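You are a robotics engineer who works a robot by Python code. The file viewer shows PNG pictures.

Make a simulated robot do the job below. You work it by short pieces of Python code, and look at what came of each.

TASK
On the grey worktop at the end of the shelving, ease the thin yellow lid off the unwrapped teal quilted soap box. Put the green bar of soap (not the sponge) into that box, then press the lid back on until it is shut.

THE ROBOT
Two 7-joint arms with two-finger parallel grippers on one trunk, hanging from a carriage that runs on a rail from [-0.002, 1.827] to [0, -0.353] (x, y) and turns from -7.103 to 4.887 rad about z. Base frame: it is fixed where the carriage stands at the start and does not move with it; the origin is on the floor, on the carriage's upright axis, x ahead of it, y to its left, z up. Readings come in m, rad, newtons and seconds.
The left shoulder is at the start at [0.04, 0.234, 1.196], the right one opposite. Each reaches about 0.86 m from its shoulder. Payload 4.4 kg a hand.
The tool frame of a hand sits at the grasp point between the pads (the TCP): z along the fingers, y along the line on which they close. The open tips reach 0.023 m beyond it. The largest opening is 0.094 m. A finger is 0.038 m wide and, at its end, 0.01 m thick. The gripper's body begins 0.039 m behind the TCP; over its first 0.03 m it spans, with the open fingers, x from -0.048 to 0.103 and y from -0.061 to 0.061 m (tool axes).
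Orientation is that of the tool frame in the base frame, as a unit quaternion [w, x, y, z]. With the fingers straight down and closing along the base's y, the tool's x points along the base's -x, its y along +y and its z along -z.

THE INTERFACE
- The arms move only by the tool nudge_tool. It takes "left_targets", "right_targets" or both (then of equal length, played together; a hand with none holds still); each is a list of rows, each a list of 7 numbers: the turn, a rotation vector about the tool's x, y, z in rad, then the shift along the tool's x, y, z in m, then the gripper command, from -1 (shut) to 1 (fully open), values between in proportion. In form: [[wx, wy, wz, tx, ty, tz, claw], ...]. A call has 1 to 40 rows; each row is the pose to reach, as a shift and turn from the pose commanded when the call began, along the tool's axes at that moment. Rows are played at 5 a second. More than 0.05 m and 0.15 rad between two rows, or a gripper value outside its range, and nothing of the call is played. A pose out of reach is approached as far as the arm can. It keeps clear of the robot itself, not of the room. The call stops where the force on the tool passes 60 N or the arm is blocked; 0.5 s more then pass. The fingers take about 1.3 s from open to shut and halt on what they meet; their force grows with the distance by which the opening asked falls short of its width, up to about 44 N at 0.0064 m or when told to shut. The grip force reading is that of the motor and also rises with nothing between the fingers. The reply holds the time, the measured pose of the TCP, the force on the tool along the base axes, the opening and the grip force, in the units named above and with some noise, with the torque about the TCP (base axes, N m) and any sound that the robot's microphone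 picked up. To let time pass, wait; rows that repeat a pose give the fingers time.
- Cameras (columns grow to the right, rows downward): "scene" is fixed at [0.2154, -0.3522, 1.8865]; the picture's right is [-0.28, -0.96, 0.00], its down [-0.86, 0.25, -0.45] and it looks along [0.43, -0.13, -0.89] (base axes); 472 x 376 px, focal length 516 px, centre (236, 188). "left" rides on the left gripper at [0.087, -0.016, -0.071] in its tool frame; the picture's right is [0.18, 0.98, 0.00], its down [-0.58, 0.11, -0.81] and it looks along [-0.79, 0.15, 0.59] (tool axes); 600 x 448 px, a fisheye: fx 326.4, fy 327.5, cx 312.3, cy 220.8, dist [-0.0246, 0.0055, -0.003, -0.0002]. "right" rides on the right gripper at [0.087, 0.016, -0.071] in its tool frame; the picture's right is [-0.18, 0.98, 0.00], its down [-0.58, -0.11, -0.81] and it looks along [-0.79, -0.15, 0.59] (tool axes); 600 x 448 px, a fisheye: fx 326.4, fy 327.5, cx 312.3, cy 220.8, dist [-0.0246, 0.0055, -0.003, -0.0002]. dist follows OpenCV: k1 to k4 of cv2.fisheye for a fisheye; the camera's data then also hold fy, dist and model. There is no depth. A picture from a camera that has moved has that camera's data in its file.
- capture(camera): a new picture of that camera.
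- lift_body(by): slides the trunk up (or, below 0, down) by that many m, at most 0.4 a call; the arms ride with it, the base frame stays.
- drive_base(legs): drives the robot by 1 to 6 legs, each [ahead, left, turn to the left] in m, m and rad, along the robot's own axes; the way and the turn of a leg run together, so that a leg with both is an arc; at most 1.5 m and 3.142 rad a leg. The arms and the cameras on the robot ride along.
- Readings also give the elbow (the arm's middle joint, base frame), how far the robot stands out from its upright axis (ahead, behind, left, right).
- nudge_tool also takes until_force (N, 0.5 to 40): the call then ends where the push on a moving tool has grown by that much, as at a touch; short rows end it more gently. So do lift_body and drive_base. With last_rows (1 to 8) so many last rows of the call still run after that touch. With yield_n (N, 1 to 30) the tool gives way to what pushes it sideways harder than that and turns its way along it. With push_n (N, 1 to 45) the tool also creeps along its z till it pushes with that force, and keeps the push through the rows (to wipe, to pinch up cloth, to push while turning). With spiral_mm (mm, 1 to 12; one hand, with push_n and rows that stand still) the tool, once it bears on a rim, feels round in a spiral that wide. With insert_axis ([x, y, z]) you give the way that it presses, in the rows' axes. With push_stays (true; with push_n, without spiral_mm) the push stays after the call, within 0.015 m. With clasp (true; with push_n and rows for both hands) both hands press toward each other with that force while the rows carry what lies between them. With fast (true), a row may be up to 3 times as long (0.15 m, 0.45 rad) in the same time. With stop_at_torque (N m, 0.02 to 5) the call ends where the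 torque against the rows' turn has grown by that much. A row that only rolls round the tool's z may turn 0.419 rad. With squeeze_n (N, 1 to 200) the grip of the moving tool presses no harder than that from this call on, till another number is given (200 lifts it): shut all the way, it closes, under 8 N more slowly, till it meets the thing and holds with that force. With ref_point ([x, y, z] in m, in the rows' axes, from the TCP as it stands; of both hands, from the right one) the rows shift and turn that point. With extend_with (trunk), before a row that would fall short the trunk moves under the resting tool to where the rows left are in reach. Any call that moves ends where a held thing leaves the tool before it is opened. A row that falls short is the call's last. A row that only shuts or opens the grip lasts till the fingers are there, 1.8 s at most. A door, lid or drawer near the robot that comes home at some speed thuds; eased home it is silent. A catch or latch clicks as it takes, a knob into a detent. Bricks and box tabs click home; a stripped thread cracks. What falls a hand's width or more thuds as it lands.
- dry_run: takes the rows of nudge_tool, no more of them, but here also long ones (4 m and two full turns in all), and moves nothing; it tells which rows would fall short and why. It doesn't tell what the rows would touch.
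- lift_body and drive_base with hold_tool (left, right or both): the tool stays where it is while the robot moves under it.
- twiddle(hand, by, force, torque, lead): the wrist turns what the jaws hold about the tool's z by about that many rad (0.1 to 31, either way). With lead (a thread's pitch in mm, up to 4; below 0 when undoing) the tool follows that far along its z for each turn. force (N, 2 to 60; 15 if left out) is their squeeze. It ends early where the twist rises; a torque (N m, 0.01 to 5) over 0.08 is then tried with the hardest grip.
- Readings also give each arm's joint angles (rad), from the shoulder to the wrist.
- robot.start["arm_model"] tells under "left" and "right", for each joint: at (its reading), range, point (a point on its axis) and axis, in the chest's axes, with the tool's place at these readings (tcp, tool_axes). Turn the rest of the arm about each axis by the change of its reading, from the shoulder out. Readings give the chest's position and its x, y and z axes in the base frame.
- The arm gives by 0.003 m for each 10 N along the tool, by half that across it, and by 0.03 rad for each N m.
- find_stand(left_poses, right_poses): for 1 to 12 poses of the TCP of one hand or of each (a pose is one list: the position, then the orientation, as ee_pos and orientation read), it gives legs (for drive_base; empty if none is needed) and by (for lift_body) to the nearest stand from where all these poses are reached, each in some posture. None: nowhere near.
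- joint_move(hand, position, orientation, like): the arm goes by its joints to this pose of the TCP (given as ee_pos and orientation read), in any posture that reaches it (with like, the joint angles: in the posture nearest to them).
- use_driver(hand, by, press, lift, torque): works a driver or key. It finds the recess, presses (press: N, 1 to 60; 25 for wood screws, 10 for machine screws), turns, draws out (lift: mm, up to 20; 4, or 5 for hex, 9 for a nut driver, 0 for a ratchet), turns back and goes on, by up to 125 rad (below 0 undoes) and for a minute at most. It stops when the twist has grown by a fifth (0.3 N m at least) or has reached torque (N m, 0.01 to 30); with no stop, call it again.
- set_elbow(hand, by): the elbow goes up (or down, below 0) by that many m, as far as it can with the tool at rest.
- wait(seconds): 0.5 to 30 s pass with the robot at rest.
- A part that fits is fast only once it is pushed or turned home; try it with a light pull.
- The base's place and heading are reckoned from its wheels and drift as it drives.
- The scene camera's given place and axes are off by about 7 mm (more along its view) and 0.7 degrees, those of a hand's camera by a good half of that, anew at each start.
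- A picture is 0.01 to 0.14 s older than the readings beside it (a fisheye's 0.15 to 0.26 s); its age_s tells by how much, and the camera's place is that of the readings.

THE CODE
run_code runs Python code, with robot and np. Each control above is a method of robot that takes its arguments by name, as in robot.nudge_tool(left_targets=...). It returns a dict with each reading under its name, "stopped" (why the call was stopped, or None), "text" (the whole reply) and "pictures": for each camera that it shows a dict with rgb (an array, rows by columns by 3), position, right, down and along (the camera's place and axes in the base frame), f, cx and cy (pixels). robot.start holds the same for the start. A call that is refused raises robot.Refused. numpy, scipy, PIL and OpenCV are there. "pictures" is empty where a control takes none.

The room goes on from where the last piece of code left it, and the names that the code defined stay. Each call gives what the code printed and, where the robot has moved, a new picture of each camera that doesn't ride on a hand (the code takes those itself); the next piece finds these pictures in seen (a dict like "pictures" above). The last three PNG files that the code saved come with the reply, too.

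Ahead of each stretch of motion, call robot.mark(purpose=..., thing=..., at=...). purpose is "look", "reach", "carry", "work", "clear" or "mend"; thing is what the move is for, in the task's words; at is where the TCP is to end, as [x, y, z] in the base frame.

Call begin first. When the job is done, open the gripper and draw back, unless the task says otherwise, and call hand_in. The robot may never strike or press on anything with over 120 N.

Request:
begin()

```text
The code runs in /workdir/runs/start0.
time_s: 0.0
left_ee_pos: [0.4488, -0.0011, 1.1476]
left_orientation: [-0.001, 0.0, 1.0, 0.0]
left_force: [0.1, 0.7, 0.0]
left_torque: [0.0, 0.0, 0.03]
left_gripper_width: 0.0941
left_grip_force: 0.0
left_joint angles: [1.468, 0.23, -1.119, 1.799, 1.567, -2.011, 1.548]
left_elbow: [0.4088, 0.2918, 1.1704]
right_ee_pos: [0.337, -0.4532, 1.2071]
right_orientation: [0.0, -0.001, 1.0, 0.0]
right_force: [0.7, -0.2, 0.1]
right_torque: [0.05, -0.03, 0.03]
right_gripper_width: 0.0942
right_grip_force: 0.1
right_joint angles: [0.234, 2.011, -0.012, 2.091, 2.059, -1.557, 0.459]
right_elbow: [0.0319, -0.5726, 1.356]
trunk travel left (down, up): [-0.333, 0.437]
robot x, y, heading: [0.0001, -0.0003, 0.002]
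stands out: [0.497, 0.094, 0.36, 0.655]
chest position: [-0.0003, -0.0, 1.1949]
chest axes: [[1.0, 0.0, 0.0], [0.0, 1.0, 0.0], [0.0, 0.0, 1.0]]
at 0 s; pictures: scene
```

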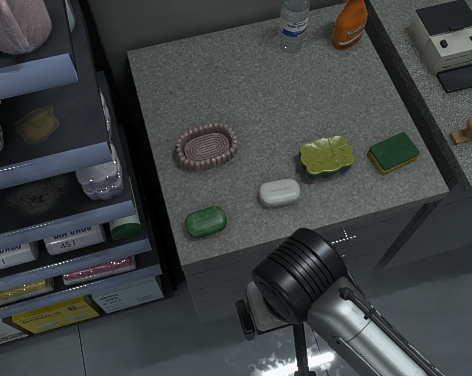

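```python
import cv2, json
from PIL import Image
s=robot.start
for k,v in s.items():
    if k not in('pictures',): print(k, v)
def save(p,name,scale=1,crop=None):
    im=Image.fromarray(p['rgb'])
    if crop: im=im.crop(crop)
    if scale!=1: im=im.resize((int(im.width*scale),int(im.height*scale)),Image.BICUBIC)
    im.save(name)
P0=robot.capture(camera='scene')['pictures']['scene']
print({k:v for k,v in P0.items() if k!='rgb'})
save(P0,'a.png',5,(160,100,440,260))
for c in('left','right'):
    p=robot.capture(camera=c)['pictures'][c]
    print({k:v for k,v in p.items() if k!='rgb'})
    save(p,c+'.png',2)
```

```text
stopped None
text time_s: 0.0
left_ee_pos: [0.4488, -0.0011, 1.1476]
left_orientation: [-0.001, 0.0, 1.0, 0.0]
left_force: [0.1, 0.7, 0.0]
left_torque: [0.0, 0.0, 0.03]
left_gripper_width: 0.0941
left_grip_force: 0.0
left_joint angles: [1.468, 0.23, -1.119, 1.799, 1.567, -2.011, 1.548]
left_elbow: [0.4088, 0.2918, 1.1704]
right_ee_pos: [0.337, -0.4532, 1.2071]
right_orientation: [0.0, -0.001, 1.0, 0.0]
right_force: [0.7, -0.2, 0.1]
right_torque: [0.05, -0.03, 0.03]
right_gripper_width: 0.0942
right_grip_force: 0.1
right_joint angles: [0.234, 2.011, -0.012, 2.091, 2.059, -1.557, 0.459]
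right_elbow: [0.0319, -0.5726, 1.356]
trunk travel left (down, up): [-0.333, 0.437]
robot x, y, heading: [0.0001, -0.0003, 0.002]
stands out: [0.497, 0.094, 0.36, 0.655]
chest position: [-0.0003, -0.0, 1.1949]
chest axes: [[1.0, 0.0, 0.0], [0.0, 1.0, 0.0], [0.0, 0.0, 1.0]]
time_s 0.0
left_ee_pos [0.4488, -0.0011, 1.1476]
left_orientation [-0.001, 0.0, 1.0, 0.0]
left_force [0.1, 0.7, 0.0]
left_torque [0.0, 0.0, 0.03]
left_gripper_width 0.0941
left_grip_force 0.0
left_joint angles [1.468, 0.23, -1.119, 1.799, 1.567, -2.011, 1.548]
left_elbow [0.4088, 0.2918, 1.1704]
right_ee_pos [0.337, -0.4532, 1.2071]
right_orientation [0.0, -0.001, 1.0, 0.0]
right_force [0.7, -0.2, 0.1]
right_torque [0.05, -0.03, 0.03]
right_gripper_width 0.0942
right_grip_force 0.1
right_joint angles [0.234, 2.011, -0.012, 2.091, 2.059, -1.557, 0.459]
right_elbow [0.0319, -0.5726, 1.356]
trunk travel left (down, up) [-0.333, 0.437]
robot x, y, heading [0.0001, -0.0003, 0.002]
stands out [0.497, 0.094, 0.36, 0.655]
chest position [-0.0003, -0.0, 1.1949]
chest axes [[1.0, 0.0, 0.0], [0.0, 1.0, 0.0], [0.0, 0.0, 1.0]]
arm_model {'left': {'at': [1.46782, 0.22969, -1.11945, 1.80013, 1.56696, -2.0101, 1.54758], 'range': [[-1.15192, 2.96706], [-0.40143, 2.56563], [-2.56563, 2.56563], [0.03491, 2.51327], [-2.86234, 2.86234], [-2.00713, 2.00713], [-3.00197, 3.00197]], 'point': [[0.04, 0.1614, 0.0], [0.04, 0.2344, 0.0], [0.1488, 0.2599, -0.0112], [0.4105, 0.2922, -0.0246], [0.4441, 0.1986, 0.0196], [0.4489, -0.0017, 0.1136], [0.4489, -0.0017, 0.0586]], 'axis': [[0.0, -1.0, 0.0], [0.1028, 0.0, 0.9947], [-0.9686, -0.2276, 0.1001], [0.0062, -0.4247, -0.9053], [-0.022, 0.905, -0.4248], [-0.9997, -0.0242, 0.0001], [0.0002, -0.0006, 1.0]], 'slides': [False, False, False, False, False, False, False], 'tcp': [0.4489, -0.0016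, -0.0484], 'tool_axes': [[-1.0, -0.001, 0.0002], [-0.001, 1.0, 0.0006], [-0.0002, 0.0006, -1.0]]}, 'right': {'at': [0.23387, 2.01114, -0.01187, 2.09003, 2.05949, -1.55718, 0.45937], 'range': [[-1.15192, 2.96706], [-0.40143, 2.56563], [-2.56563, 2.56563], [0.03491, 2.51327], [-2.86234, 2.86234], [-2.00713, 2.00713], [-3.00197, 3.00197]], 'point': [[0.04, -0.1614, 0.0], [0.04, -0.2343, 0.0], [0.0289, -0.336, 0.0466], [0.0335, -0.5733, 0.1622], [0.1392, -0.5516, 0.1755], [0.3375, -0.4532, 0.1725], [0.3375, -0.4532, 0.1175]], 'axis': [[0.0, -1.0, 0.0], [-0.9728, 0.0, -0.2317], [-0.0988, -0.9046, 0.4147], [-0.1981, 0.4263, 0.8826], [0.8957, 0.4445, -0.0137], [0.4446, -0.8957, 0.0005], [0.0002, -0.0004, -1.0]], 'slides': [False, False, False, False, False, False, False], 'tcp': [0.3375, -0.4533, 0.0105], 'tool_axes': [[-1.0, -0.0013, -0.0002], [-0.0013, 1.0, -0.0004], [0.0002, -0.0004, -1.0]]}}
{'position': array([ 0.2154, -0.3522,  1.8865]), 'right': array([-0.2818, -0.9595,  0.    ]), 'down': array([-0.8561,  0.2514, -0.4516]), 'along': array([ 0.4333, -0.1273, -0.8922]), 'f': 516.5, 'cx': 236.0, 'cy': 188.0, 'age_s': 0.07}
{'position': array([ 0.3615, -0.0176,  1.2186]), 'right': array([-0.1831,  0.9831,  0.0018]), 'down': array([0.5823, 0.107 , 0.806 ]), 'along': array([ 0.7921,  0.1486, -0.592 ]), 'f': 326.4, 'cx': 312.3, 'cy': 220.8, 'fy': 327.5, 'dist': array([-0.0246,  0.0055, -0.003 , -0.0002]), 'model': 'fisheye', 'age_s': 0.237}
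{'position': array([ 0.2494, -0.4371,  1.2789]), 'right': array([ 1.824e-01,  9.832e-01, -6.000e-04]), 'down': array([ 0.5814, -0.1073,  0.8064]), 'along': array([ 0.7929, -0.1475, -0.5912]), 'f': 326.4, 'cx': 312.3, 'cy': 220.8, 'fy': 327.5, 'dist': array([-0.0246,  0.0055, -0.003 , -0.0002]), 'model': 'fisheye', 'age_s': 0.185}
at 0 s; pictures: a.png, left.png, right.png
```

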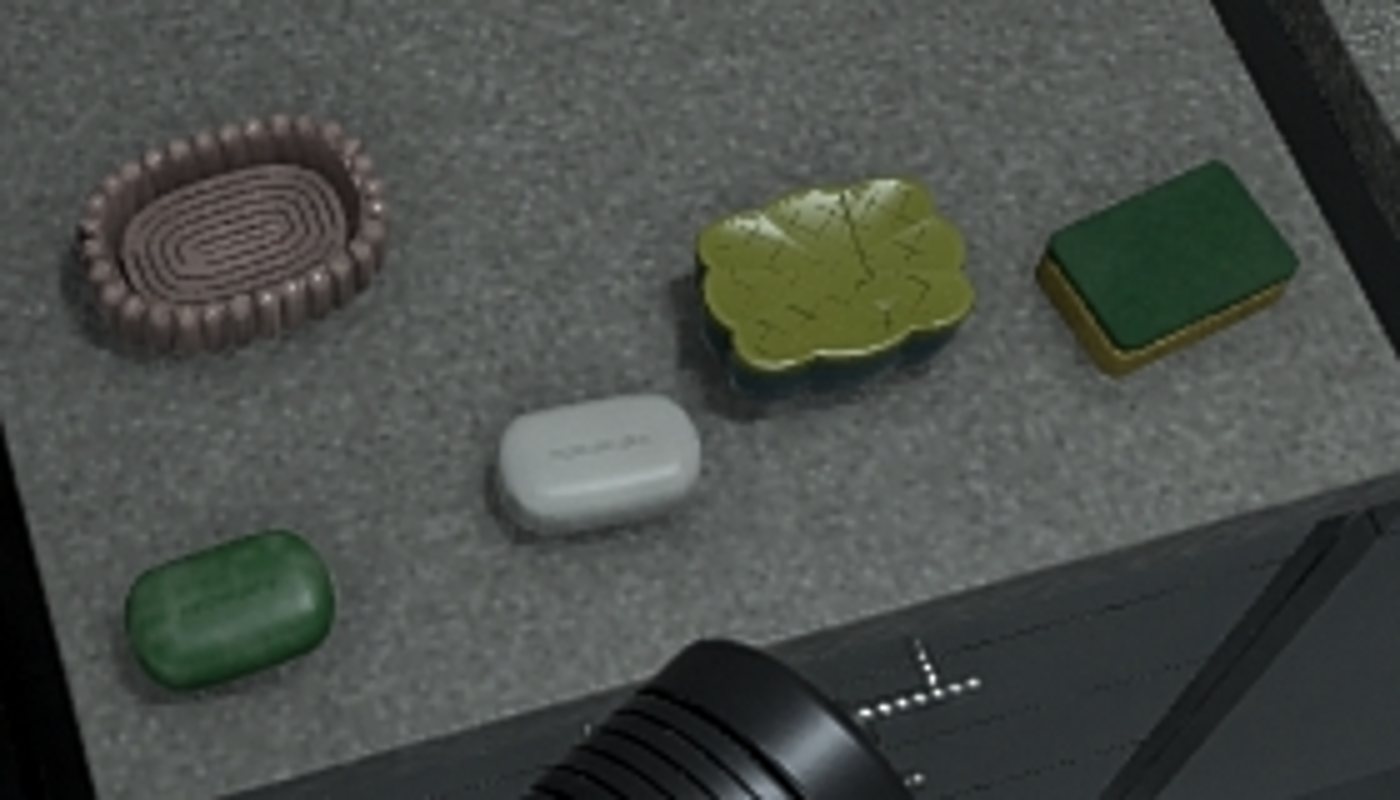

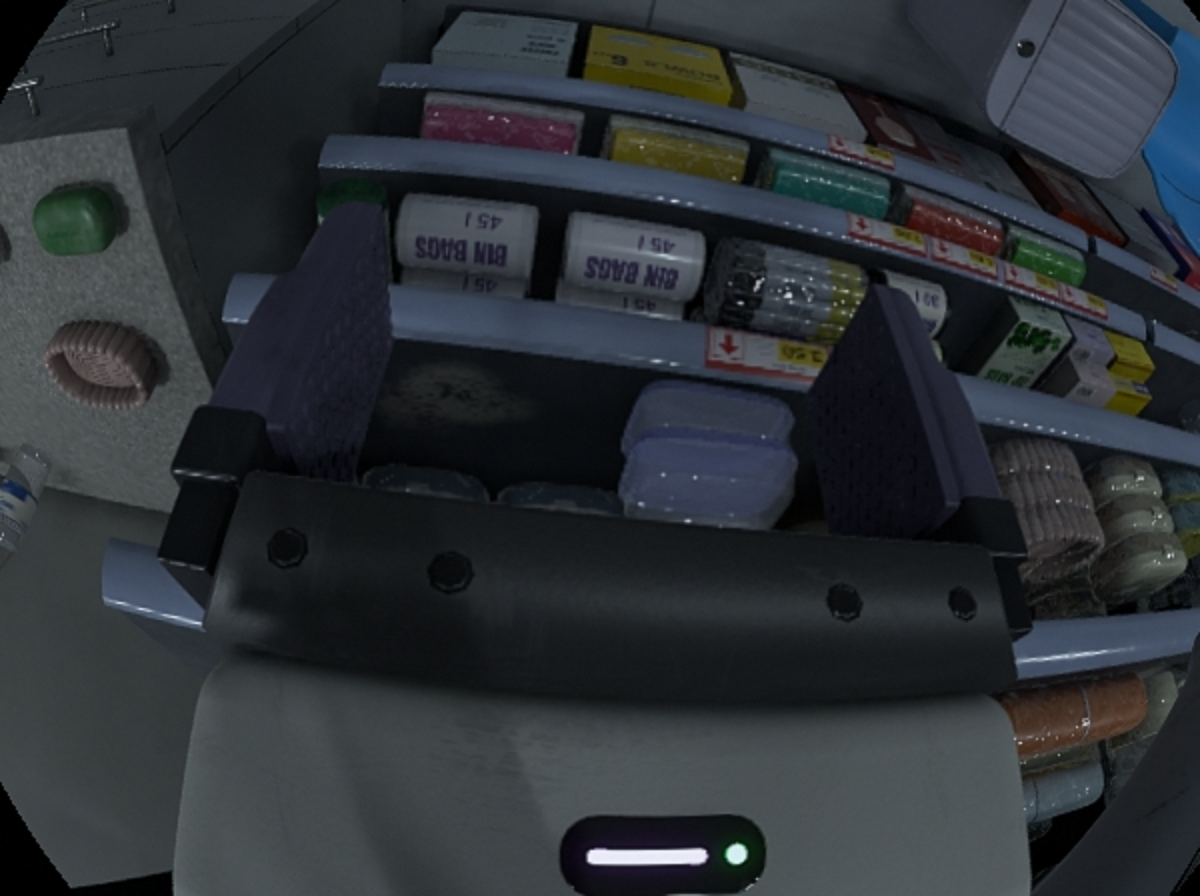

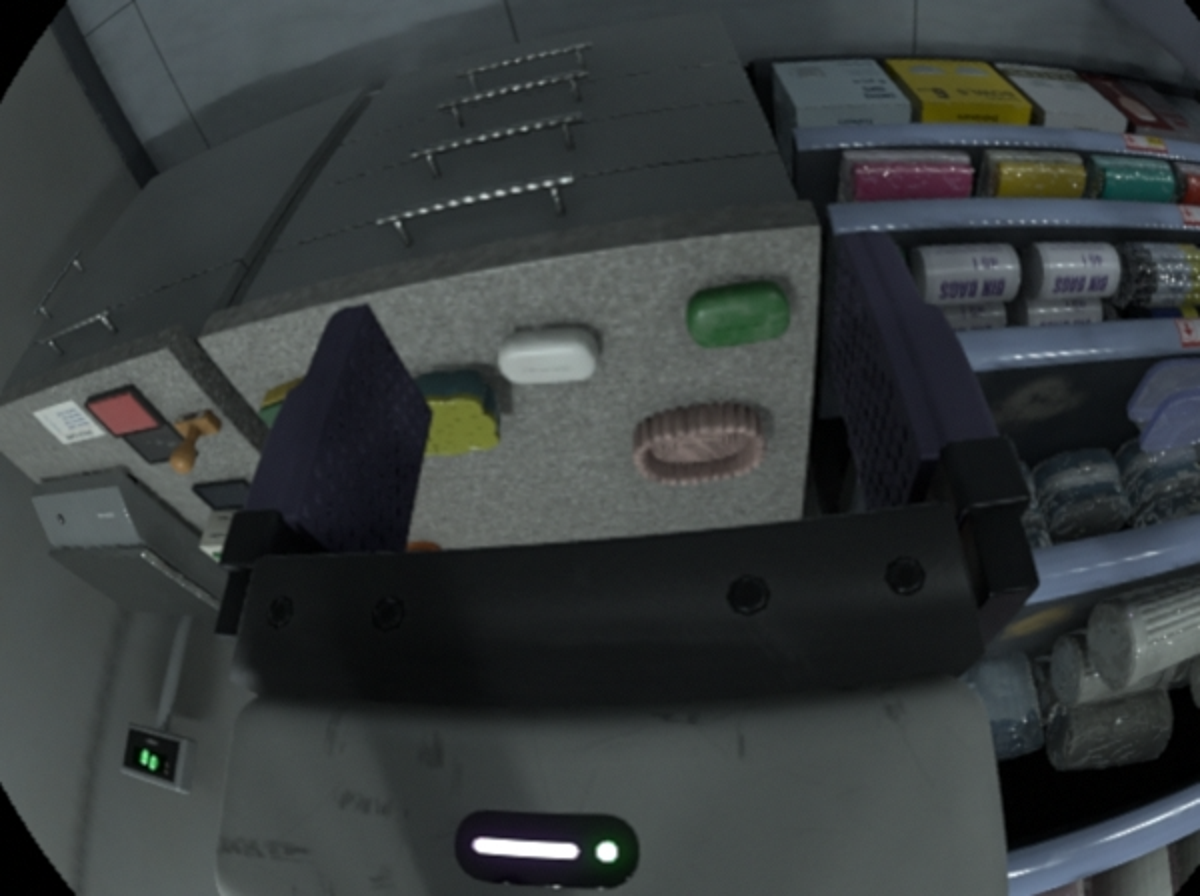

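```python
from scipy.spatial.transform import Rotation as Rot, Slerp
def ray(p,u,v):
    if p.get('model')=='fisheye':
        K=np.array([[p['f'],0,p['cx']],[0,p['fy'],p['cy']],[0,0,1.]])
        x,y=(u-p['cx'])/p['f'],(v-p['cy'])/p['fy']
        td=np.hypot(x,y); t=td; k=p['dist']
        for i in range(20):
            t=td/(1+k[0]*t**2+k[1]*t**4+k[2]*t**6+k[3]*t**8)
        d=np.array([x/max(td,1e-9)*np.sin(t),y/max(td,1e-9)*np.sin(t),np.cos(t)])
    else:
        d=np.array([(u-p['cx'])/p['f'],(v-p['cy'])/p['f'],1.])
    d=d[0]*np.array(p['right'])+d[1]*np.array(p['down'])+d[2]*np.array(p['along'])
    return np.array(p['position']),d/np.linalg.norm(d)
def proj(p,X):
    X=np.atleast_2d(X)-np.array(p['position'])
    x,y,z=X@np.array(p['right']),X@np.array(p['down']),X@np.array(p['along'])
    if p.get('model')=='fisheye':
        r=np.hypot(x,y); t=np.arctan2(r,z); k=p['dist']
        td=t*(1+k[0]*t**2+k[1]*t**4+k[2]*t**6+k[3]*t**8)
        return np.c_[p['cx']+p['f']*td*x/np.maximum(r,1e-9),p['cy']+p['fy']*td*y/np.maximum(r,1e-9)]
    return np.c_[p['cx']+p['f']*x/z,p['cy']+p['f']*y/z]
def onz(p,u,v,z):
    o,d=ray(p,u,v); return o+d*(z-o[2])/d[2]
def tri(obs):
    A=np.zeros((3,3));b=np.zeros(3);rs=[ray(*o) for o in obs]
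    for o,d in rs:
        M=np.eye(3)-np.outer(d,d);A+=M;b+=M@o
    X=np.linalg.solve(A,b)
    return X,[round(float(np.linalg.norm(np.cross(X-o,d))),4) for o,d in rs]
def cap(c,n=1):
    ps=[robot.capture(camera=c)['pictures'][c] for i in range(n)]
    p=dict(ps[-1]); p['rgb']=np.mean([q['rgb'].astype(float) for q in ps],0).round().astype(np.uint8)
    for k in('position','right','down','along'): p[k]=np.mean([q[k] for q in ps],0)
    return p
np.set_printoptions(precision=4,suppress=True)
S0=cap('scene',8);L0=cap('left',6);R0=cap('right',6)
print('green',tri([(S0,206,221),(R0,369,157.5),(L0,37,110.5)]))
print('white',tri([(S0,280,190),(R0,273.5,182)]))
print('corner',tri([(S0,186.5,269),(R0,410,113),(L0,64,64)]))
print('corner2',tri([(S0,449.5,191),(R0,99,169)]))
def saveg(p,name,scale=1,crop=None,gamma=0.7,pts=None,grid=0):
    a=(255*(p['rgb']/255.)**gamma).astype(np.uint8)
    if crop is None: crop=(0,0,a.shape[1],a.shape[0])
    a=a[crop[1]:crop[3],crop[0]:crop[2]]
    a=cv2.resize(a,None,fx=scale,fy=scale,interpolation=cv2.INTER_CUBIC)
    f=lambda u,v:(int(round((u-crop[0]+.5)*scale-.5)),int(round((v-crop[1]+.5)*scale-.5)))
    if grid:
        for u in range((crop[0]//grid+1)*grid,crop[2],grid):
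            x=f(u,0)[0];cv2.line(a,(x,0),(x,10),(255,255,0),1);cv2.putText(a,str(u),(x-12,24),0,0.4,(255,255,0),1)
        for v in range((crop[1]//grid+1)*grid,crop[3],grid):
            y=f(0,v)[1];cv2.line(a,(0,y),(10,y),(255,255,0),1);cv2.putText(a,str(v),(12,y+4),0,0.4,(255,255,0),1)
    if pts is not None:
        cols=[(255,0,0),(0,255,255),(255,0,255),(255,255,255),(255,140,0)]
        for i,ps in enumerate(pts):
            for u,v in ps: cv2.circle(a,f(u,v),1,cols[i%5],-1)
    Image.fromarray(a).save(name)
saveg(S0,'a.png',3,grid=20)
saveg(S0,'b.png',12,(285,120,375,195),grid=5)
saveg(R0,'c.png',9,(190,145,320,245),grid=10)
```

```text
green (array([ 0.6358, -0.4135,  0.8701]), [0.0142, 0.003, 0.0147])
white (array([ 0.6853, -0.5936,  0.8516]), [0.0005, 0.0005])
corner (array([ 0.5587, -0.3421,  0.8532]), [0.0085, 0.0061, 0.0091])
corner2 (array([ 0.5759, -0.9689,  0.8361]), [0.0065, 0.0065])
at 0 s; pictures: a.png, b.png, c.png
```

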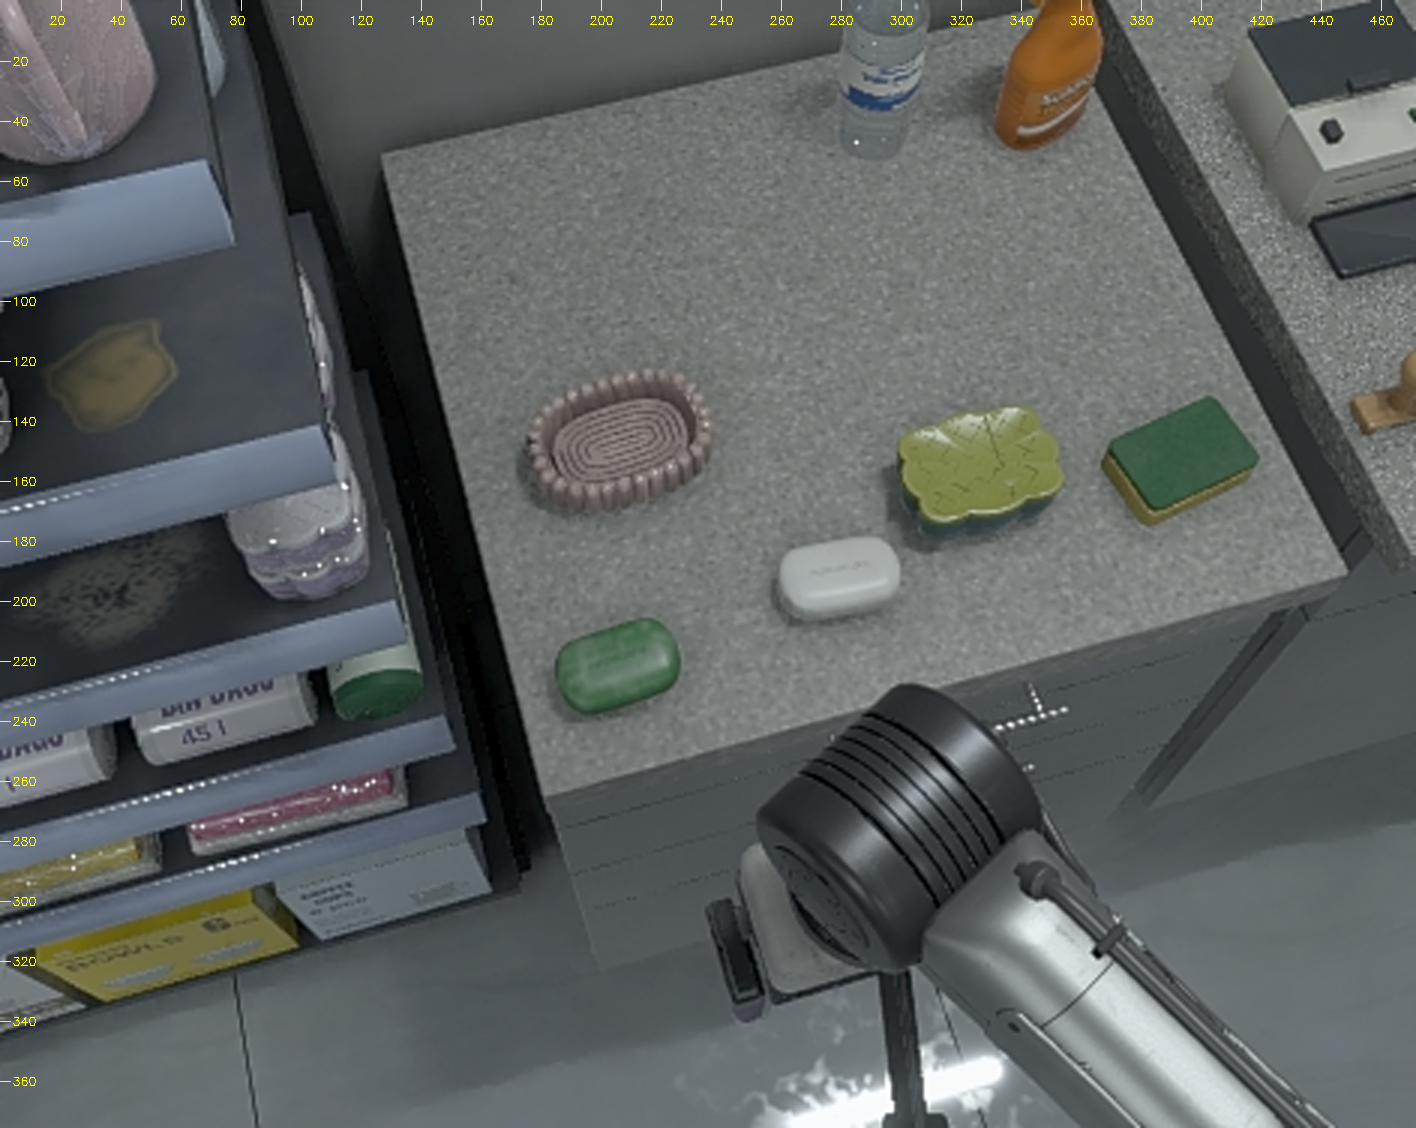

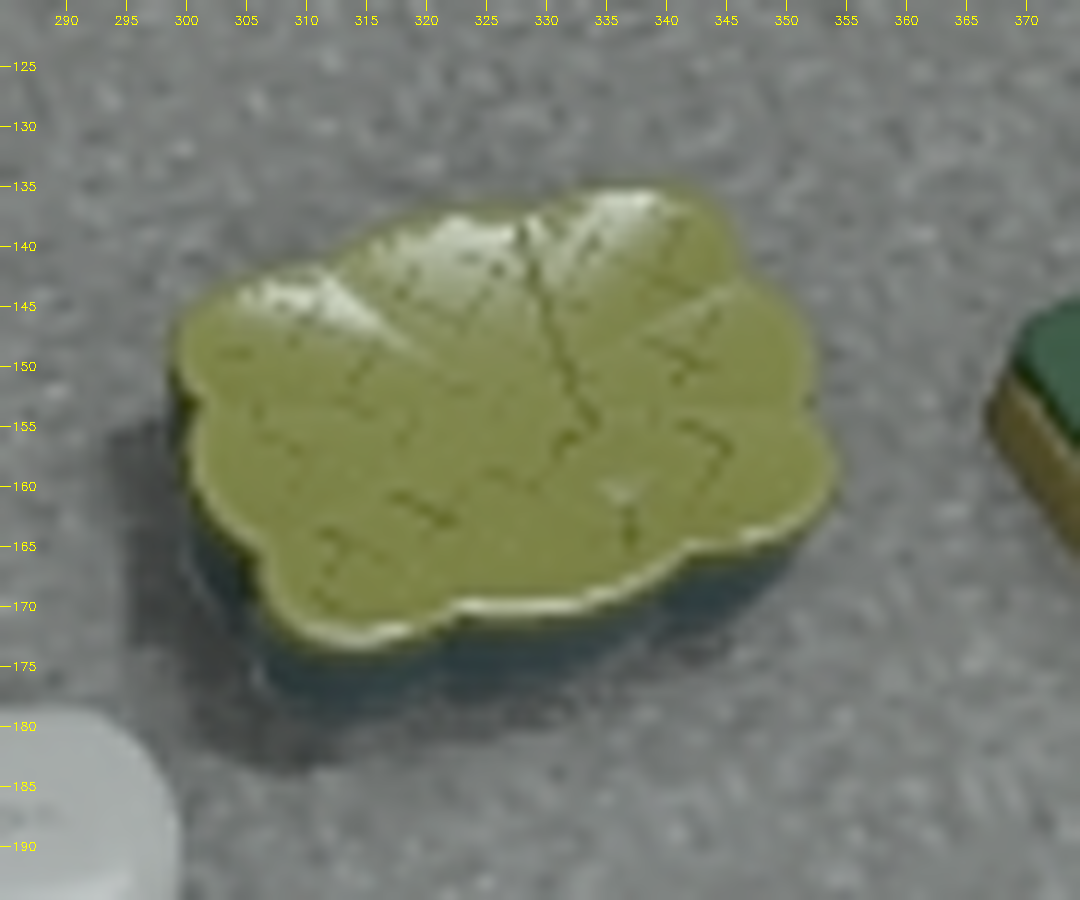

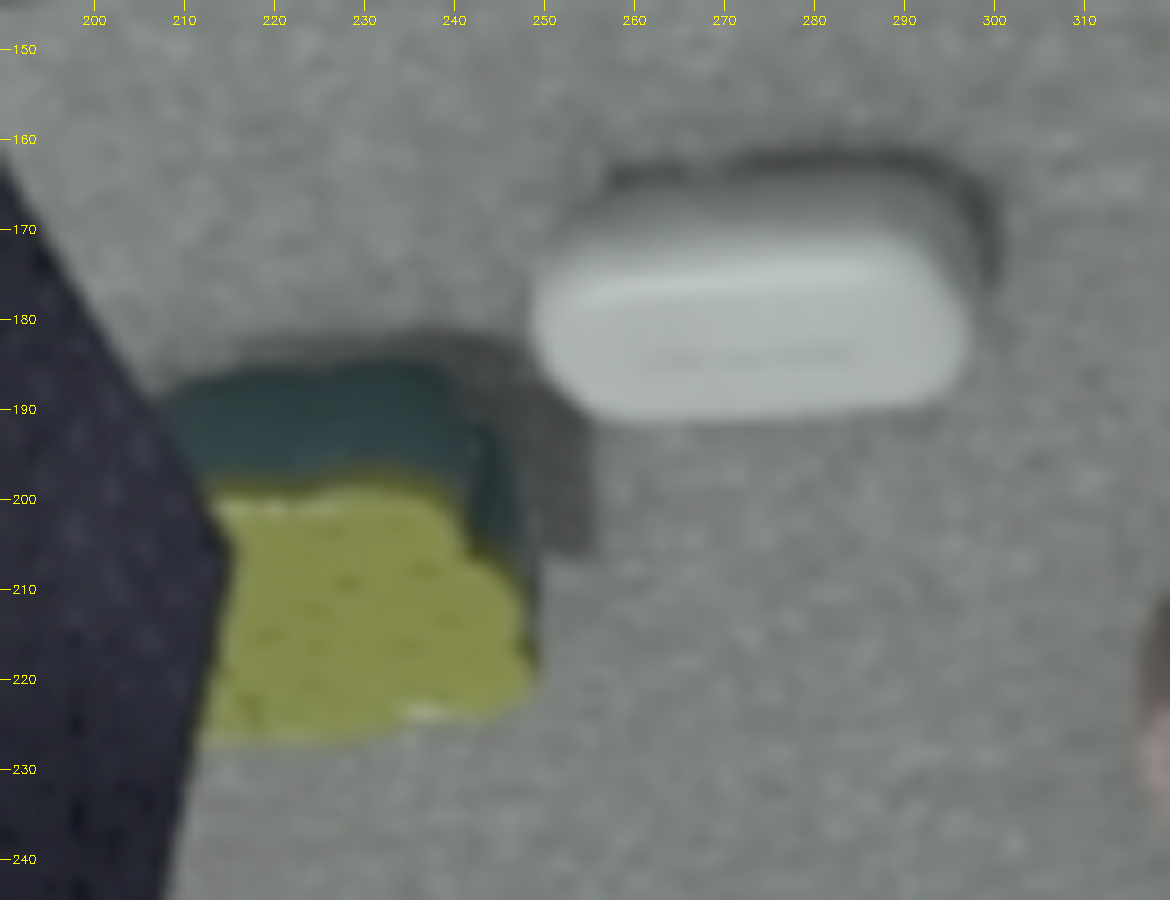

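```python
def ortho(p,z,xr,yr,res=0.0005,gamma=0.7,grid=0.05):
    xs=np.arange(xr[1],xr[0],-res);ys=np.arange(yr[1],yr[0],-res)
    X,Y=np.meshgrid(xs,ys,indexing='ij')
    uv=proj(p,np.c_[X.ravel(),Y.ravel(),np.full(X.size,z)]).astype(np.float32)
    a=(255*(p['rgb']/255.)**gamma).astype(np.uint8)
    o=cv2.remap(a,uv[:,0].reshape(X.shape),uv[:,1].reshape(X.shape),cv2.INTER_CUBIC)
    if grid:
        for x in np.arange(np.ceil(xr[0]/grid)*grid,xr[1],grid):
            r=int(round((xr[1]-x)/res));o[r:r+1,::4]=(255,255,0);cv2.putText(o,'%.2f'%x,(2,r-2),0,0.4,(255,255,0),1)
        for y in np.arange(np.ceil(yr[0]/grid)*grid,yr[1],grid):
            c=int(round((yr[1]-y)/res));o[::4,c:c+1]=(255,255,0);cv2.putText(o,'%.2f'%y,(c+2,12),0,0.4,(255,255,0),1)
    return o
print('corner',tri([(S0,182,264),(R0,410,113),(L0,64,64)]))
print('green',tri([(S0,206,221),(R0,369,157.5)]))
print('lid corner',tri([(S0,309,171),(R0,238,200.5)]),tri([(S0,300.5,146),(R0,247.5,222)]))
Image.fromarray(ortho(S0,0.865,(0.45,1.0),(-1.0,-0.25),0.0006)).save('a.png')
def Rq(q): return Rot.from_quat([q[1],q[2],q[3],q[0]]).as_matrix()
def qR(R): q=Rot.from_matrix(R).as_quat(); return [q[3],q[0],q[1],q[2]]
def totool(p,pos,R):
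    q=dict(p);q['position']=R.T@(p['position']-pos)
    for k in('right','down','along'): q[k]=R.T@p[k]
    return q
Rt=totool(R0,np.array(s['right_ee_pos']),Rq(s['right_orientation']))
Lt=totool(L0,np.array(s['left_ee_pos']),Rq(s['left_orientation']))
print({k:v for k,v in Rt.items() if k!='rgb'});print({k:v for k,v in Lt.items() if k!='rgb'})
def fingerview(pt,y):
    xs=np.arange(-0.04,0.04,0.0002);zs=np.arange(-0.05,0.04,0.0002)
    Z,X=np.meshgrid(zs,xs,indexing='ij')
    uv=proj(pt,np.c_[X.ravel(),np.full(X.size,y),Z.ravel()]).astype(np.float32)
    a=(255*(pt['rgb']/255.)**0.5).astype(np.uint8)
    o=cv2.remap(a,uv[:,0].reshape(X.shape),uv[:,1].reshape(X.shape),cv2.INTER_CUBIC)
    o[::50,::4]=(255,255,0);o[::4,::50]=(255,255,0);o[250,:]=(255,0,0);o[:,200]=(255,0,0)
    return o
Image.fromarray(np.vstack([np.hstack([fingerview(Rt,-0.047),fingerview(Rt,0.047)]),np.hstack([fingerview(Lt,-0.047),fingerview(Lt,0.047)])])).save('b.png')
```

```text
corner (array([ 0.5634, -0.3398,  0.8532]), [0.0143, 0.0035, 0.0135])
green (array([ 0.6612, -0.4119,  0.8447]), [0.0032, 0.0032])
lid corner (array([ 0.7018, -0.6681,  0.8726]), [0.0026, 0.0026]) (array([ 0.7654, -0.6697,  0.8791]), [0.0025, 0.0025])
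{'position': array([ 0.0876,  0.0163, -0.0718]), 'right': array([-0.1844,  0.9828,  0.0006]), 'down': array([-0.5812, -0.1085, -0.8064]), 'along': array([-0.7926, -0.1491,  0.5912]), 'f': 326.4, 'cx': 312.3, 'cy': 220.8, 'fy': 327.5, 'dist': array([-0.0246,  0.0055, -0.003 , -0.0002]), 'model': 'fisheye', 'age_s': 0.185}
{'position': array([ 0.0874, -0.0165, -0.0708]), 'right': array([ 0.1831,  0.9831, -0.0014]), 'down': array([-0.5807,  0.107 , -0.8072]), 'along': array([-0.7933,  0.1486,  0.5904]), 'f': 326.4, 'cx': 312.3, 'cy': 220.8, 'fy': 327.5, 'dist': array([-0.0246,  0.0055, -0.003 , -0.0002]), 'model': 'fisheye', 'age_s': 0.237}
at 0 s; pictures: a.png, b.png
```

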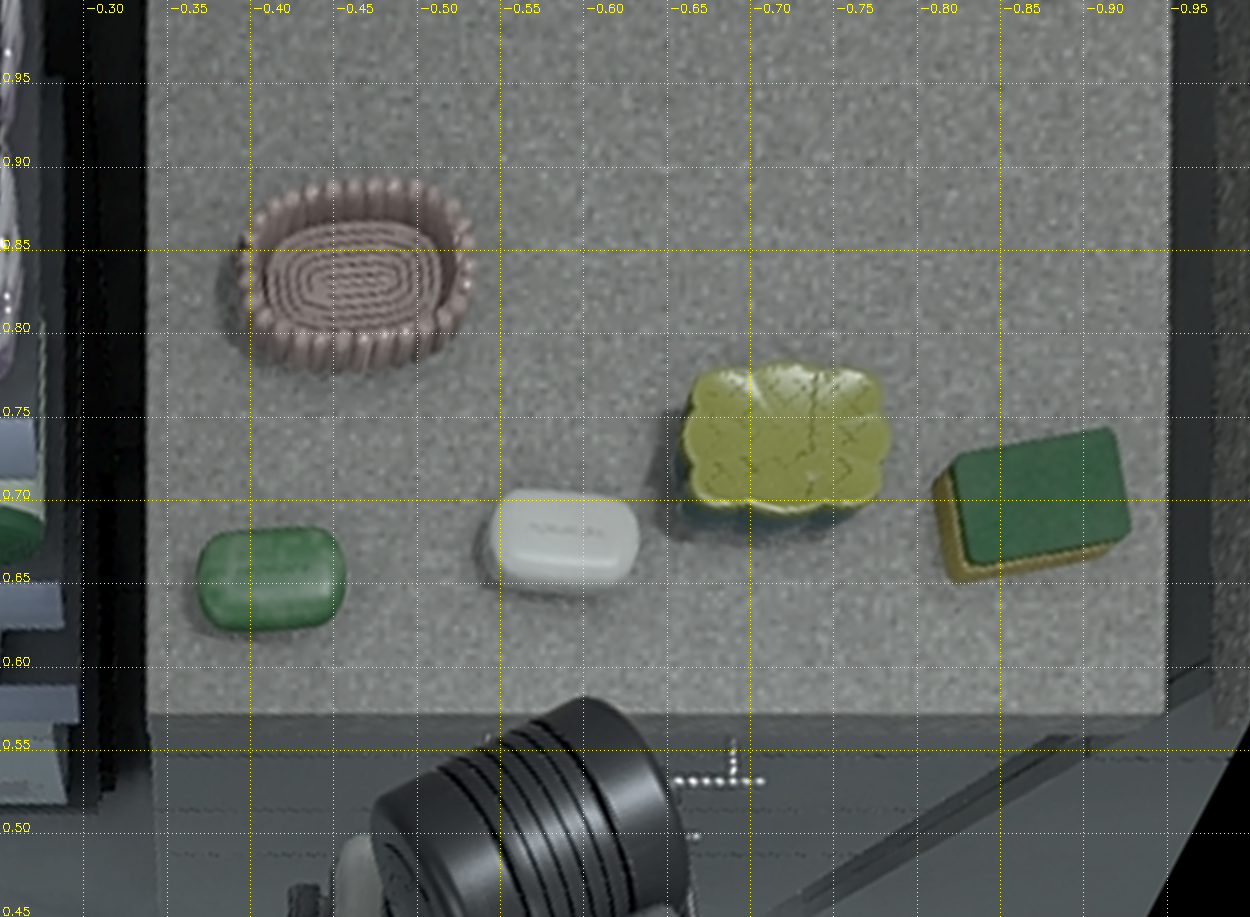

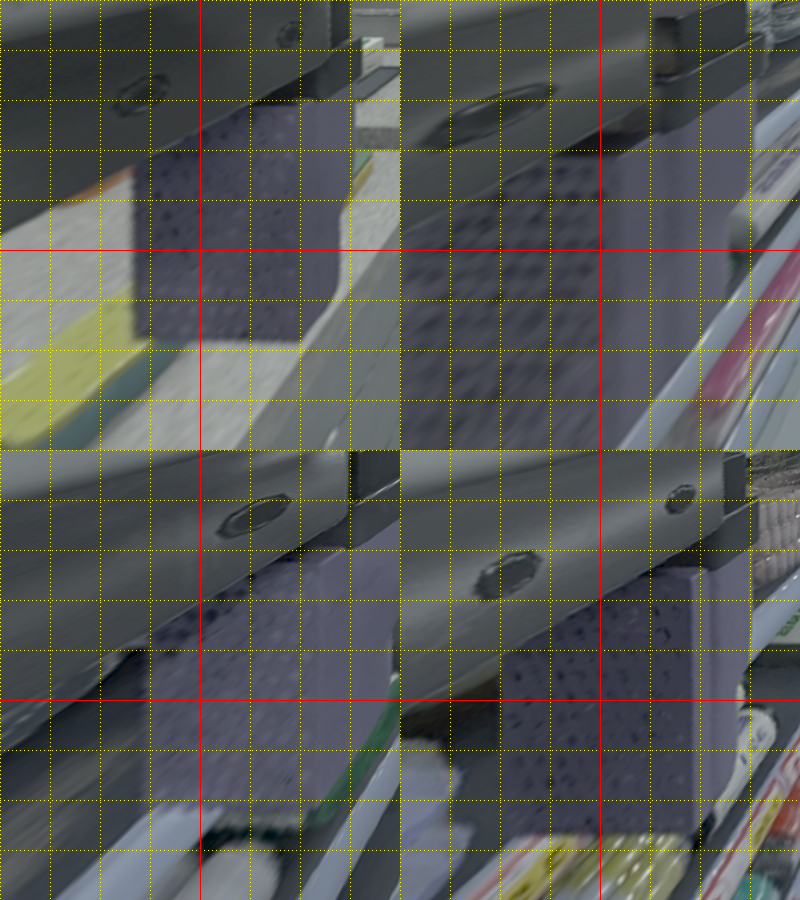

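```python
print('shelf a',tri([(S0,108.5,142),(L0,111,160),(R0,481,183)]), tri([(S0,108.5,142),(L0,111,160)]))
print('shelf b',tri([(S0,132,200.5),(L0,159,82),(R0,416,117)]))
print('shelf c',tri([(S0,69,54),(L0,51,302)]))
r=robot.capture(camera='scene');print([k for k in r]);print(r['text'])
AM=s['arm_model']
def fk(h,q):
    m=AM[h];R=np.eye(3);t=np.zeros(3);pts=[]
    for i in range(7):
        p=np.array(m['point'][i]);a=np.array(m['axis'][i]);a=a/np.linalg.norm(a)
        pts.append(R@p+t)
        Ri=Rot.from_rotvec(a*(q[i]-m['at'][i])).as_matrix()
        t=R@(p-Ri@p)+t;R=R@Ri
    return R@np.array(m['tcp'])+t,R@np.array(m['tool_axes']).T,np.array(pts)
def Rz(a): return Rot.from_rotvec([0,0,a]).as_matrix()
def Ry(a): return Rot.from_rotvec([0,a,0]).as_matrix()
def Rx(a): return Rot.from_rotvec([a,0,0]).as_matrix()
RD=np.diag([-1.,1,-1]);D=np.pi/180
from scipy.optimize import least_squares
def ik(h,pos,R,chest,head,q0):
    m=AM[h];lo,hi=np.array(m['range']).T
    pc=Rz(head).T@(np.array(pos)-chest);Rc=Rz(head).T@R
    q0=np.clip(q0,lo+1e-3,hi-1e-3)
    def f(q):
        p,RR,_=fk(h,q);return np.r_[(p-pc)*100,Rot.from_matrix(RR@Rc.T).as_rotvec()*20,(q-q0)*0.05]
    o=least_squares(f,q0,bounds=(lo,hi));p,RR,pts=fk(h,o.x)
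    return o.x,np.linalg.norm(p-pc),Rz(head)@pts[3]+chest
q=np.array(AM['right']['at']);
for q4 in(0.035,0.2,0.4,0.6,0.8):
    q[3]=q4;pts=fk('right',q)[2];print(q4,np.linalg.norm(pts[5]-pts[1]))
Rpick=Rz(90*D)@RD
print(robot.find_stand(right_poses=[[0.735,-0.715,0.90]+qR(Rpick),[0.735,-0.715,0.96]+qR(Rpick)])['text'])
Rhold=Ry(-90*D)@RD;print(Rhold)
print(robot.find_stand(right_poses=[[0.60,-0.685,0.90]+qR(RD),[0.60,-0.685,0.96]+qR(RD)],left_poses=[[0.545,-0.685,0.855]+qR(Rhold),[0.60,-0.685,0.90]+qR(Ry(-15*D)@RD),[0.655,-0.41,0.88]+qR(Rz(-90*D)@RD)])['text'])
```

```text
shelf a (array([ 0.7373, -0.2421,  0.9305]), [0.1074, 0.0585, 0.064]) (array([ 0.8053, -0.2787,  0.8895]), [0.0765, 0.0765])
shelf b (array([ 0.7722, -0.2695,  0.6392]), [0.0822, 0.0538, 0.0309])
shelf c (array([ 0.8281, -0.2906,  1.1541]), [0.079, 0.079])
['stopped', 'text', 'taken', 'pictures']
taken
0.035 0.7010758601555337
0.2 0.702849336170433
0.4 0.6986214825637357
0.6 0.6874478514961523
0.8 0.6694418138214421
legs: [[0.0004, -0.3495, 0.0], [0.0, 0.0, 1.047]]
by: -0.1
[[-0.  0.  1.]
 [ 0.  1.  0.]
 [-1.  0. -0.]]
legs: None
by: None
at 0 s; pictures: scene
```

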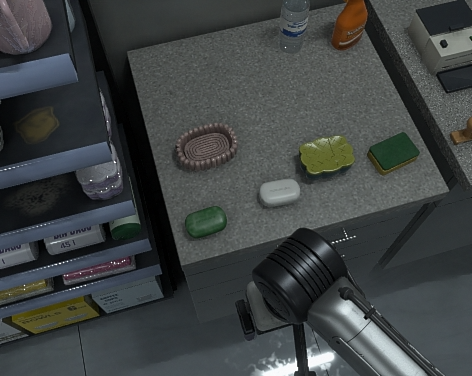

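```python
print('shelf a',tri([(S0,69,54),(L0,111,160),(R0,481,183)]))
print('shelf b',tri([(S0,108.5,142),(L0,159,82),(R0,416,117)]))
print('shelf a2',tri([(S0,132,200.5),(L0,111,160),(R0,481,183)]))
print('shelf b2',tri([(S0,148,238.5),(L0,159,82),(R0,416,117)]))
print('shelf c2',tri([(S0,108.5,142),(L0,51,302)]))
def row(p0,R0_,p,R,g): return list(Rot.from_matrix(R0_.T@R).as_rotvec())+list(R0_.T@(np.array(p)-p0))+[g]
pr=np.array(s['right_ee_pos']);Rr=Rq(s['right_orientation'])
sh=np.array([0.04,-0.2343])
for ang in(-20,15):
  for d in(0.64,0.66,0.68,0.69,0.70):
    p=np.r_[sh+d*np.array([np.cos(ang*D),np.sin(ang*D)]),1.195-0.162]
    print(ang,d,robot.dry_run(right_targets=[row(pr,Rr,p,Rz(80*D)@RD,1)])['text'])
for xy in([0.60,-0.685],[0.60,-0.66],[0.6,-0.6],[0.6,-0.51]):
    print(xy,robot.find_stand(right_poses=[xy+[0.90]+qR(RD)],left_poses=[[xy[0]-0.055,xy[1],0.855]+qR(Rhold)])['text'])
```

```text
shelf a (array([ 0.7577, -0.2334,  0.9959]), [0.2274, 0.1161, 0.1143])
shelf b (array([ 0.7814, -0.2617,  0.7208]), [0.1881, 0.1006, 0.0886])
shelf a2 (array([ 0.6815, -0.2476,  0.9288]), [0.0404, 0.0138, 0.0333])
shelf b2 (array([ 0.7268, -0.274 ,  0.6462]), [0.0142, 0.0157, 0.0022])
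shelf c2 (array([ 0.7249, -0.28  ,  1.1256]), [0.0083, 0.0083])
-20 0.64 every row is in reach
-20 0.66 right hand would fall short: row 1 (row 1: joint 1, 2 at its end (1 is at the shoulder); short by 0.007 m and 0.017 rad; another posture of the arm reaches the last pose; with extend_with the robot looks for a place from which the rows are in reach)
-20 0.68 right hand would fall short: row 1 (row 1: joint 1, 2 at its end (1 is at the shoulder); short by 0.025 m and 0.087 rad; another posture of the arm reaches the last pose; with extend_with the robot looks for a place from which the rows are in reach)
-20 0.69 right hand would fall short: row 1 (row 1: joint 1, 2 at its end (1 is at the shoulder); short by 0.035 m and 0.122 rad; another posture of the arm reaches the last pose; with extend_with the robot looks for a place from which the rows are in reach)
-20 0.7 right hand would fall short: row 1 (row 1: joint 1, 2 at its end (1 is at the shoulder); short by 0.045 m and 0.157 rad; another posture of the arm reaches the last pose; with extend_with the robot looks for a place from which the rows are in reach)
15 0.64 right hand would fall short: row 1 (row 1: joint 1, 2 at its end (1 is at the shoulder); short by 0.156 m and 0.419 rad; another posture of the arm reaches the last pose; with extend_with the robot looks for a place from which the rows are in reach)
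15 0.66 right hand would fall short: row 1 (row 1: joint 1, 2 at its end (1 is at the shoulder); short by 0.173 m and 0.436 rad; another posture of the arm reaches the last pose; with extend_with the robot looks for a place from which the rows are in reach)
15 0.68 right hand would fall short: row 1 (row 1: joint 1, 2 at its end (1 is at the shoulder); short by 0.189 m and 0.471 rad; another posture of the arm reaches the last pose; with extend_with the robot looks for a place from which the rows are in reach)
15 0.69 right hand would fall short: row 1 (row 1: joint 1, 2 at its end (1 is at the shoulder); short by 0.198 m and 0.489 rad; another posture of the arm reaches the last pose; with extend_with the robot looks for a place from which the rows are in reach)
15 0.7 right hand would fall short: row 1 (row 1: joint 1, 2 at its end (1 is at the shoulder); short by 0.206 m and 0.506 rad; another posture of the arm reaches the last pose; with extend_with the robot looks for a place from which the rows are in reach)
[0.6, -0.685] legs: [[0.0004, -0.3495, 0.0], [0.0, 0.0, -0.262]]
by: -0.2
[0.6, -0.66] legs: [[0.0004, -0.3495, 0.0], [0.0, 0.0, -0.262]]
by: -0.2
[0.6, -0.6] legs: [[0.0004, -0.3495, 0.0]]
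by: -0.2
[0.6, -0.51] legs: [[0.0004, -0.3495, 0.0]]
by: -0.2
at 0 s; pictures: scene
```

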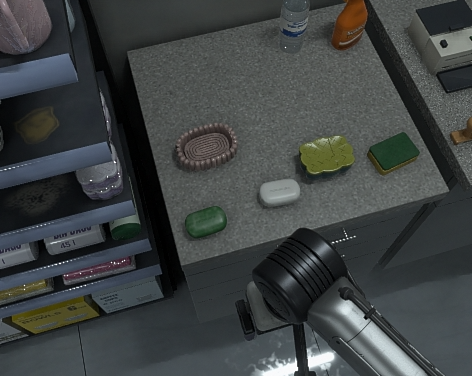

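```python
ch=np.array([0,-0.352,1.075])
q=np.array([1.4,1.0,-1.3,0.8,1.4,-1.6,-0.8])
for nm,p,R,hd in[('way',[0.66,-0.70,1.02],Rz(45*D)@RD,10),('pre',[0.735,-0.715,0.97],Rpick,10),('pick',[0.735,-0.715,0.90],Rpick,10),('W',[0.6,-0.685,0.92],RD,10),('W',[0.6,-0.685,0.90],RD,-22),('Wup',[0.6,-0.685,0.96],RD,-22),('aside',[0.56,-0.86,0.98],RD,-22)]:
    q,e,el=ik('right',p,R,ch,hd*D,q);print(nm,q,round(e,4),el)
q=np.array(AM['left']['at'])
for nm,p,R,hd in[('mid',[0.45,-0.6,0.95],Ry(-45*D)@RD,-22),('prehold',[0.47,-0.685,0.855],Rhold,-22),('hold',[0.545,-0.685,0.855],Rhold,-22),('back',[0.47,-0.685,0.855],Rhold,-22),('mid',[0.53,-0.52,0.95],Rz(-45*D)@Ry(-45*D)@RD,-22),('soap',[0.655,-0.41,0.88],Rz(-87*D)@RD,-22),('drop',[0.6,-0.685,0.90],Ry(-15*D)@RD,-22),('drop0',[0.6,-0.685,0.90],RD,-27)]:
    q,e,el=ik('left',p,R,ch,hd*D,q);print(nm,q,round(e,4),el)
saveg(R0,'a.png',6,(100,140,240,300),gamma=0.5,grid=10)
saveg(R0,'b.png',6,(390,100,530,280),gamma=0.5,grid=10)
```

```text
way [ 1.5786  0.9456 -1.2565  1.2632  1.4751 -1.8775 -0.3074] 0.0 [ 0.3693 -0.8155  1.0865]
pre [ 1.5745  0.7355 -1.3382  0.7764  1.4034 -1.7368 -1.3691] 0.0 [ 0.4134 -0.7493  1.0833]
pick [ 1.4611  0.7471 -1.3421  0.7982  1.4055 -1.6243 -1.3588] 0.0 [ 0.4104 -0.7533  1.0497]
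W [ 1.3876  1.1081 -1.2972  1.6106  1.4933 -1.683   0.6614] 0.0 [ 0.3254 -0.8592  1.0479]
W [ 1.4814  0.1791 -1.4033  0.8946  1.407  -1.6332  0.3191] 0.0 [ 0.2816 -0.7577  1.0467]
Wup [ 1.5649  0.1719 -1.3763  0.8819  1.4423 -1.7161  0.3161] 0.0 [ 0.2837 -0.7558  1.0788]
aside [ 1.6031  0.3876 -1.3752  0.7617  1.4399 -1.7355 -0.0178] 0.0 [ 0.2388 -0.8233  1.0926]
mid [ 1.5197  0.0516 -1.548   1.7538  0.8006 -1.9477  1.9301] 0.0 [ 0.4682 -0.3013  1.0565]
prehold [ 1.4347 -0.3171 -2.1063  1.2383  0.2354 -1.9135  2.1124] 0.0 [ 0.3887 -0.4098  1.0121]
hold [ 1.4361 -0.2759 -2.1234  1.0758  0.2186 -1.7147  2.0907] 0.0 [ 0.3994 -0.3982  1.0113]
back [ 1.4345 -0.317  -2.106   1.2383  0.235  -1.9135  2.1122] 0.0 [ 0.3887 -0.4097  1.012 ]
mid [ 1.7687  0.5314 -1.8399  1.9937  0.878  -1.0336  1.3347] 0.0 [ 0.4951 -0.1226  1.1333]
soap [ 1.5797  0.5354 -1.6839  1.3237  1.6049 -1.4674 -0.3484] 0.0 [ 0.4998 -0.1239  1.0745]
drop [ 1.5853 -0.2403 -1.7202  0.5791  1.46   -1.4068  1.2267] 0.0 [ 0.4107 -0.3937  1.0755]
drop0 [ 1.5605 -0.1657 -1.6136  0.4632  1.6031 -1.5433  1.0999] 0.0 [ 0.4245 -0.4092  1.0699]
at 0 s; pictures: a.png, b.png
```

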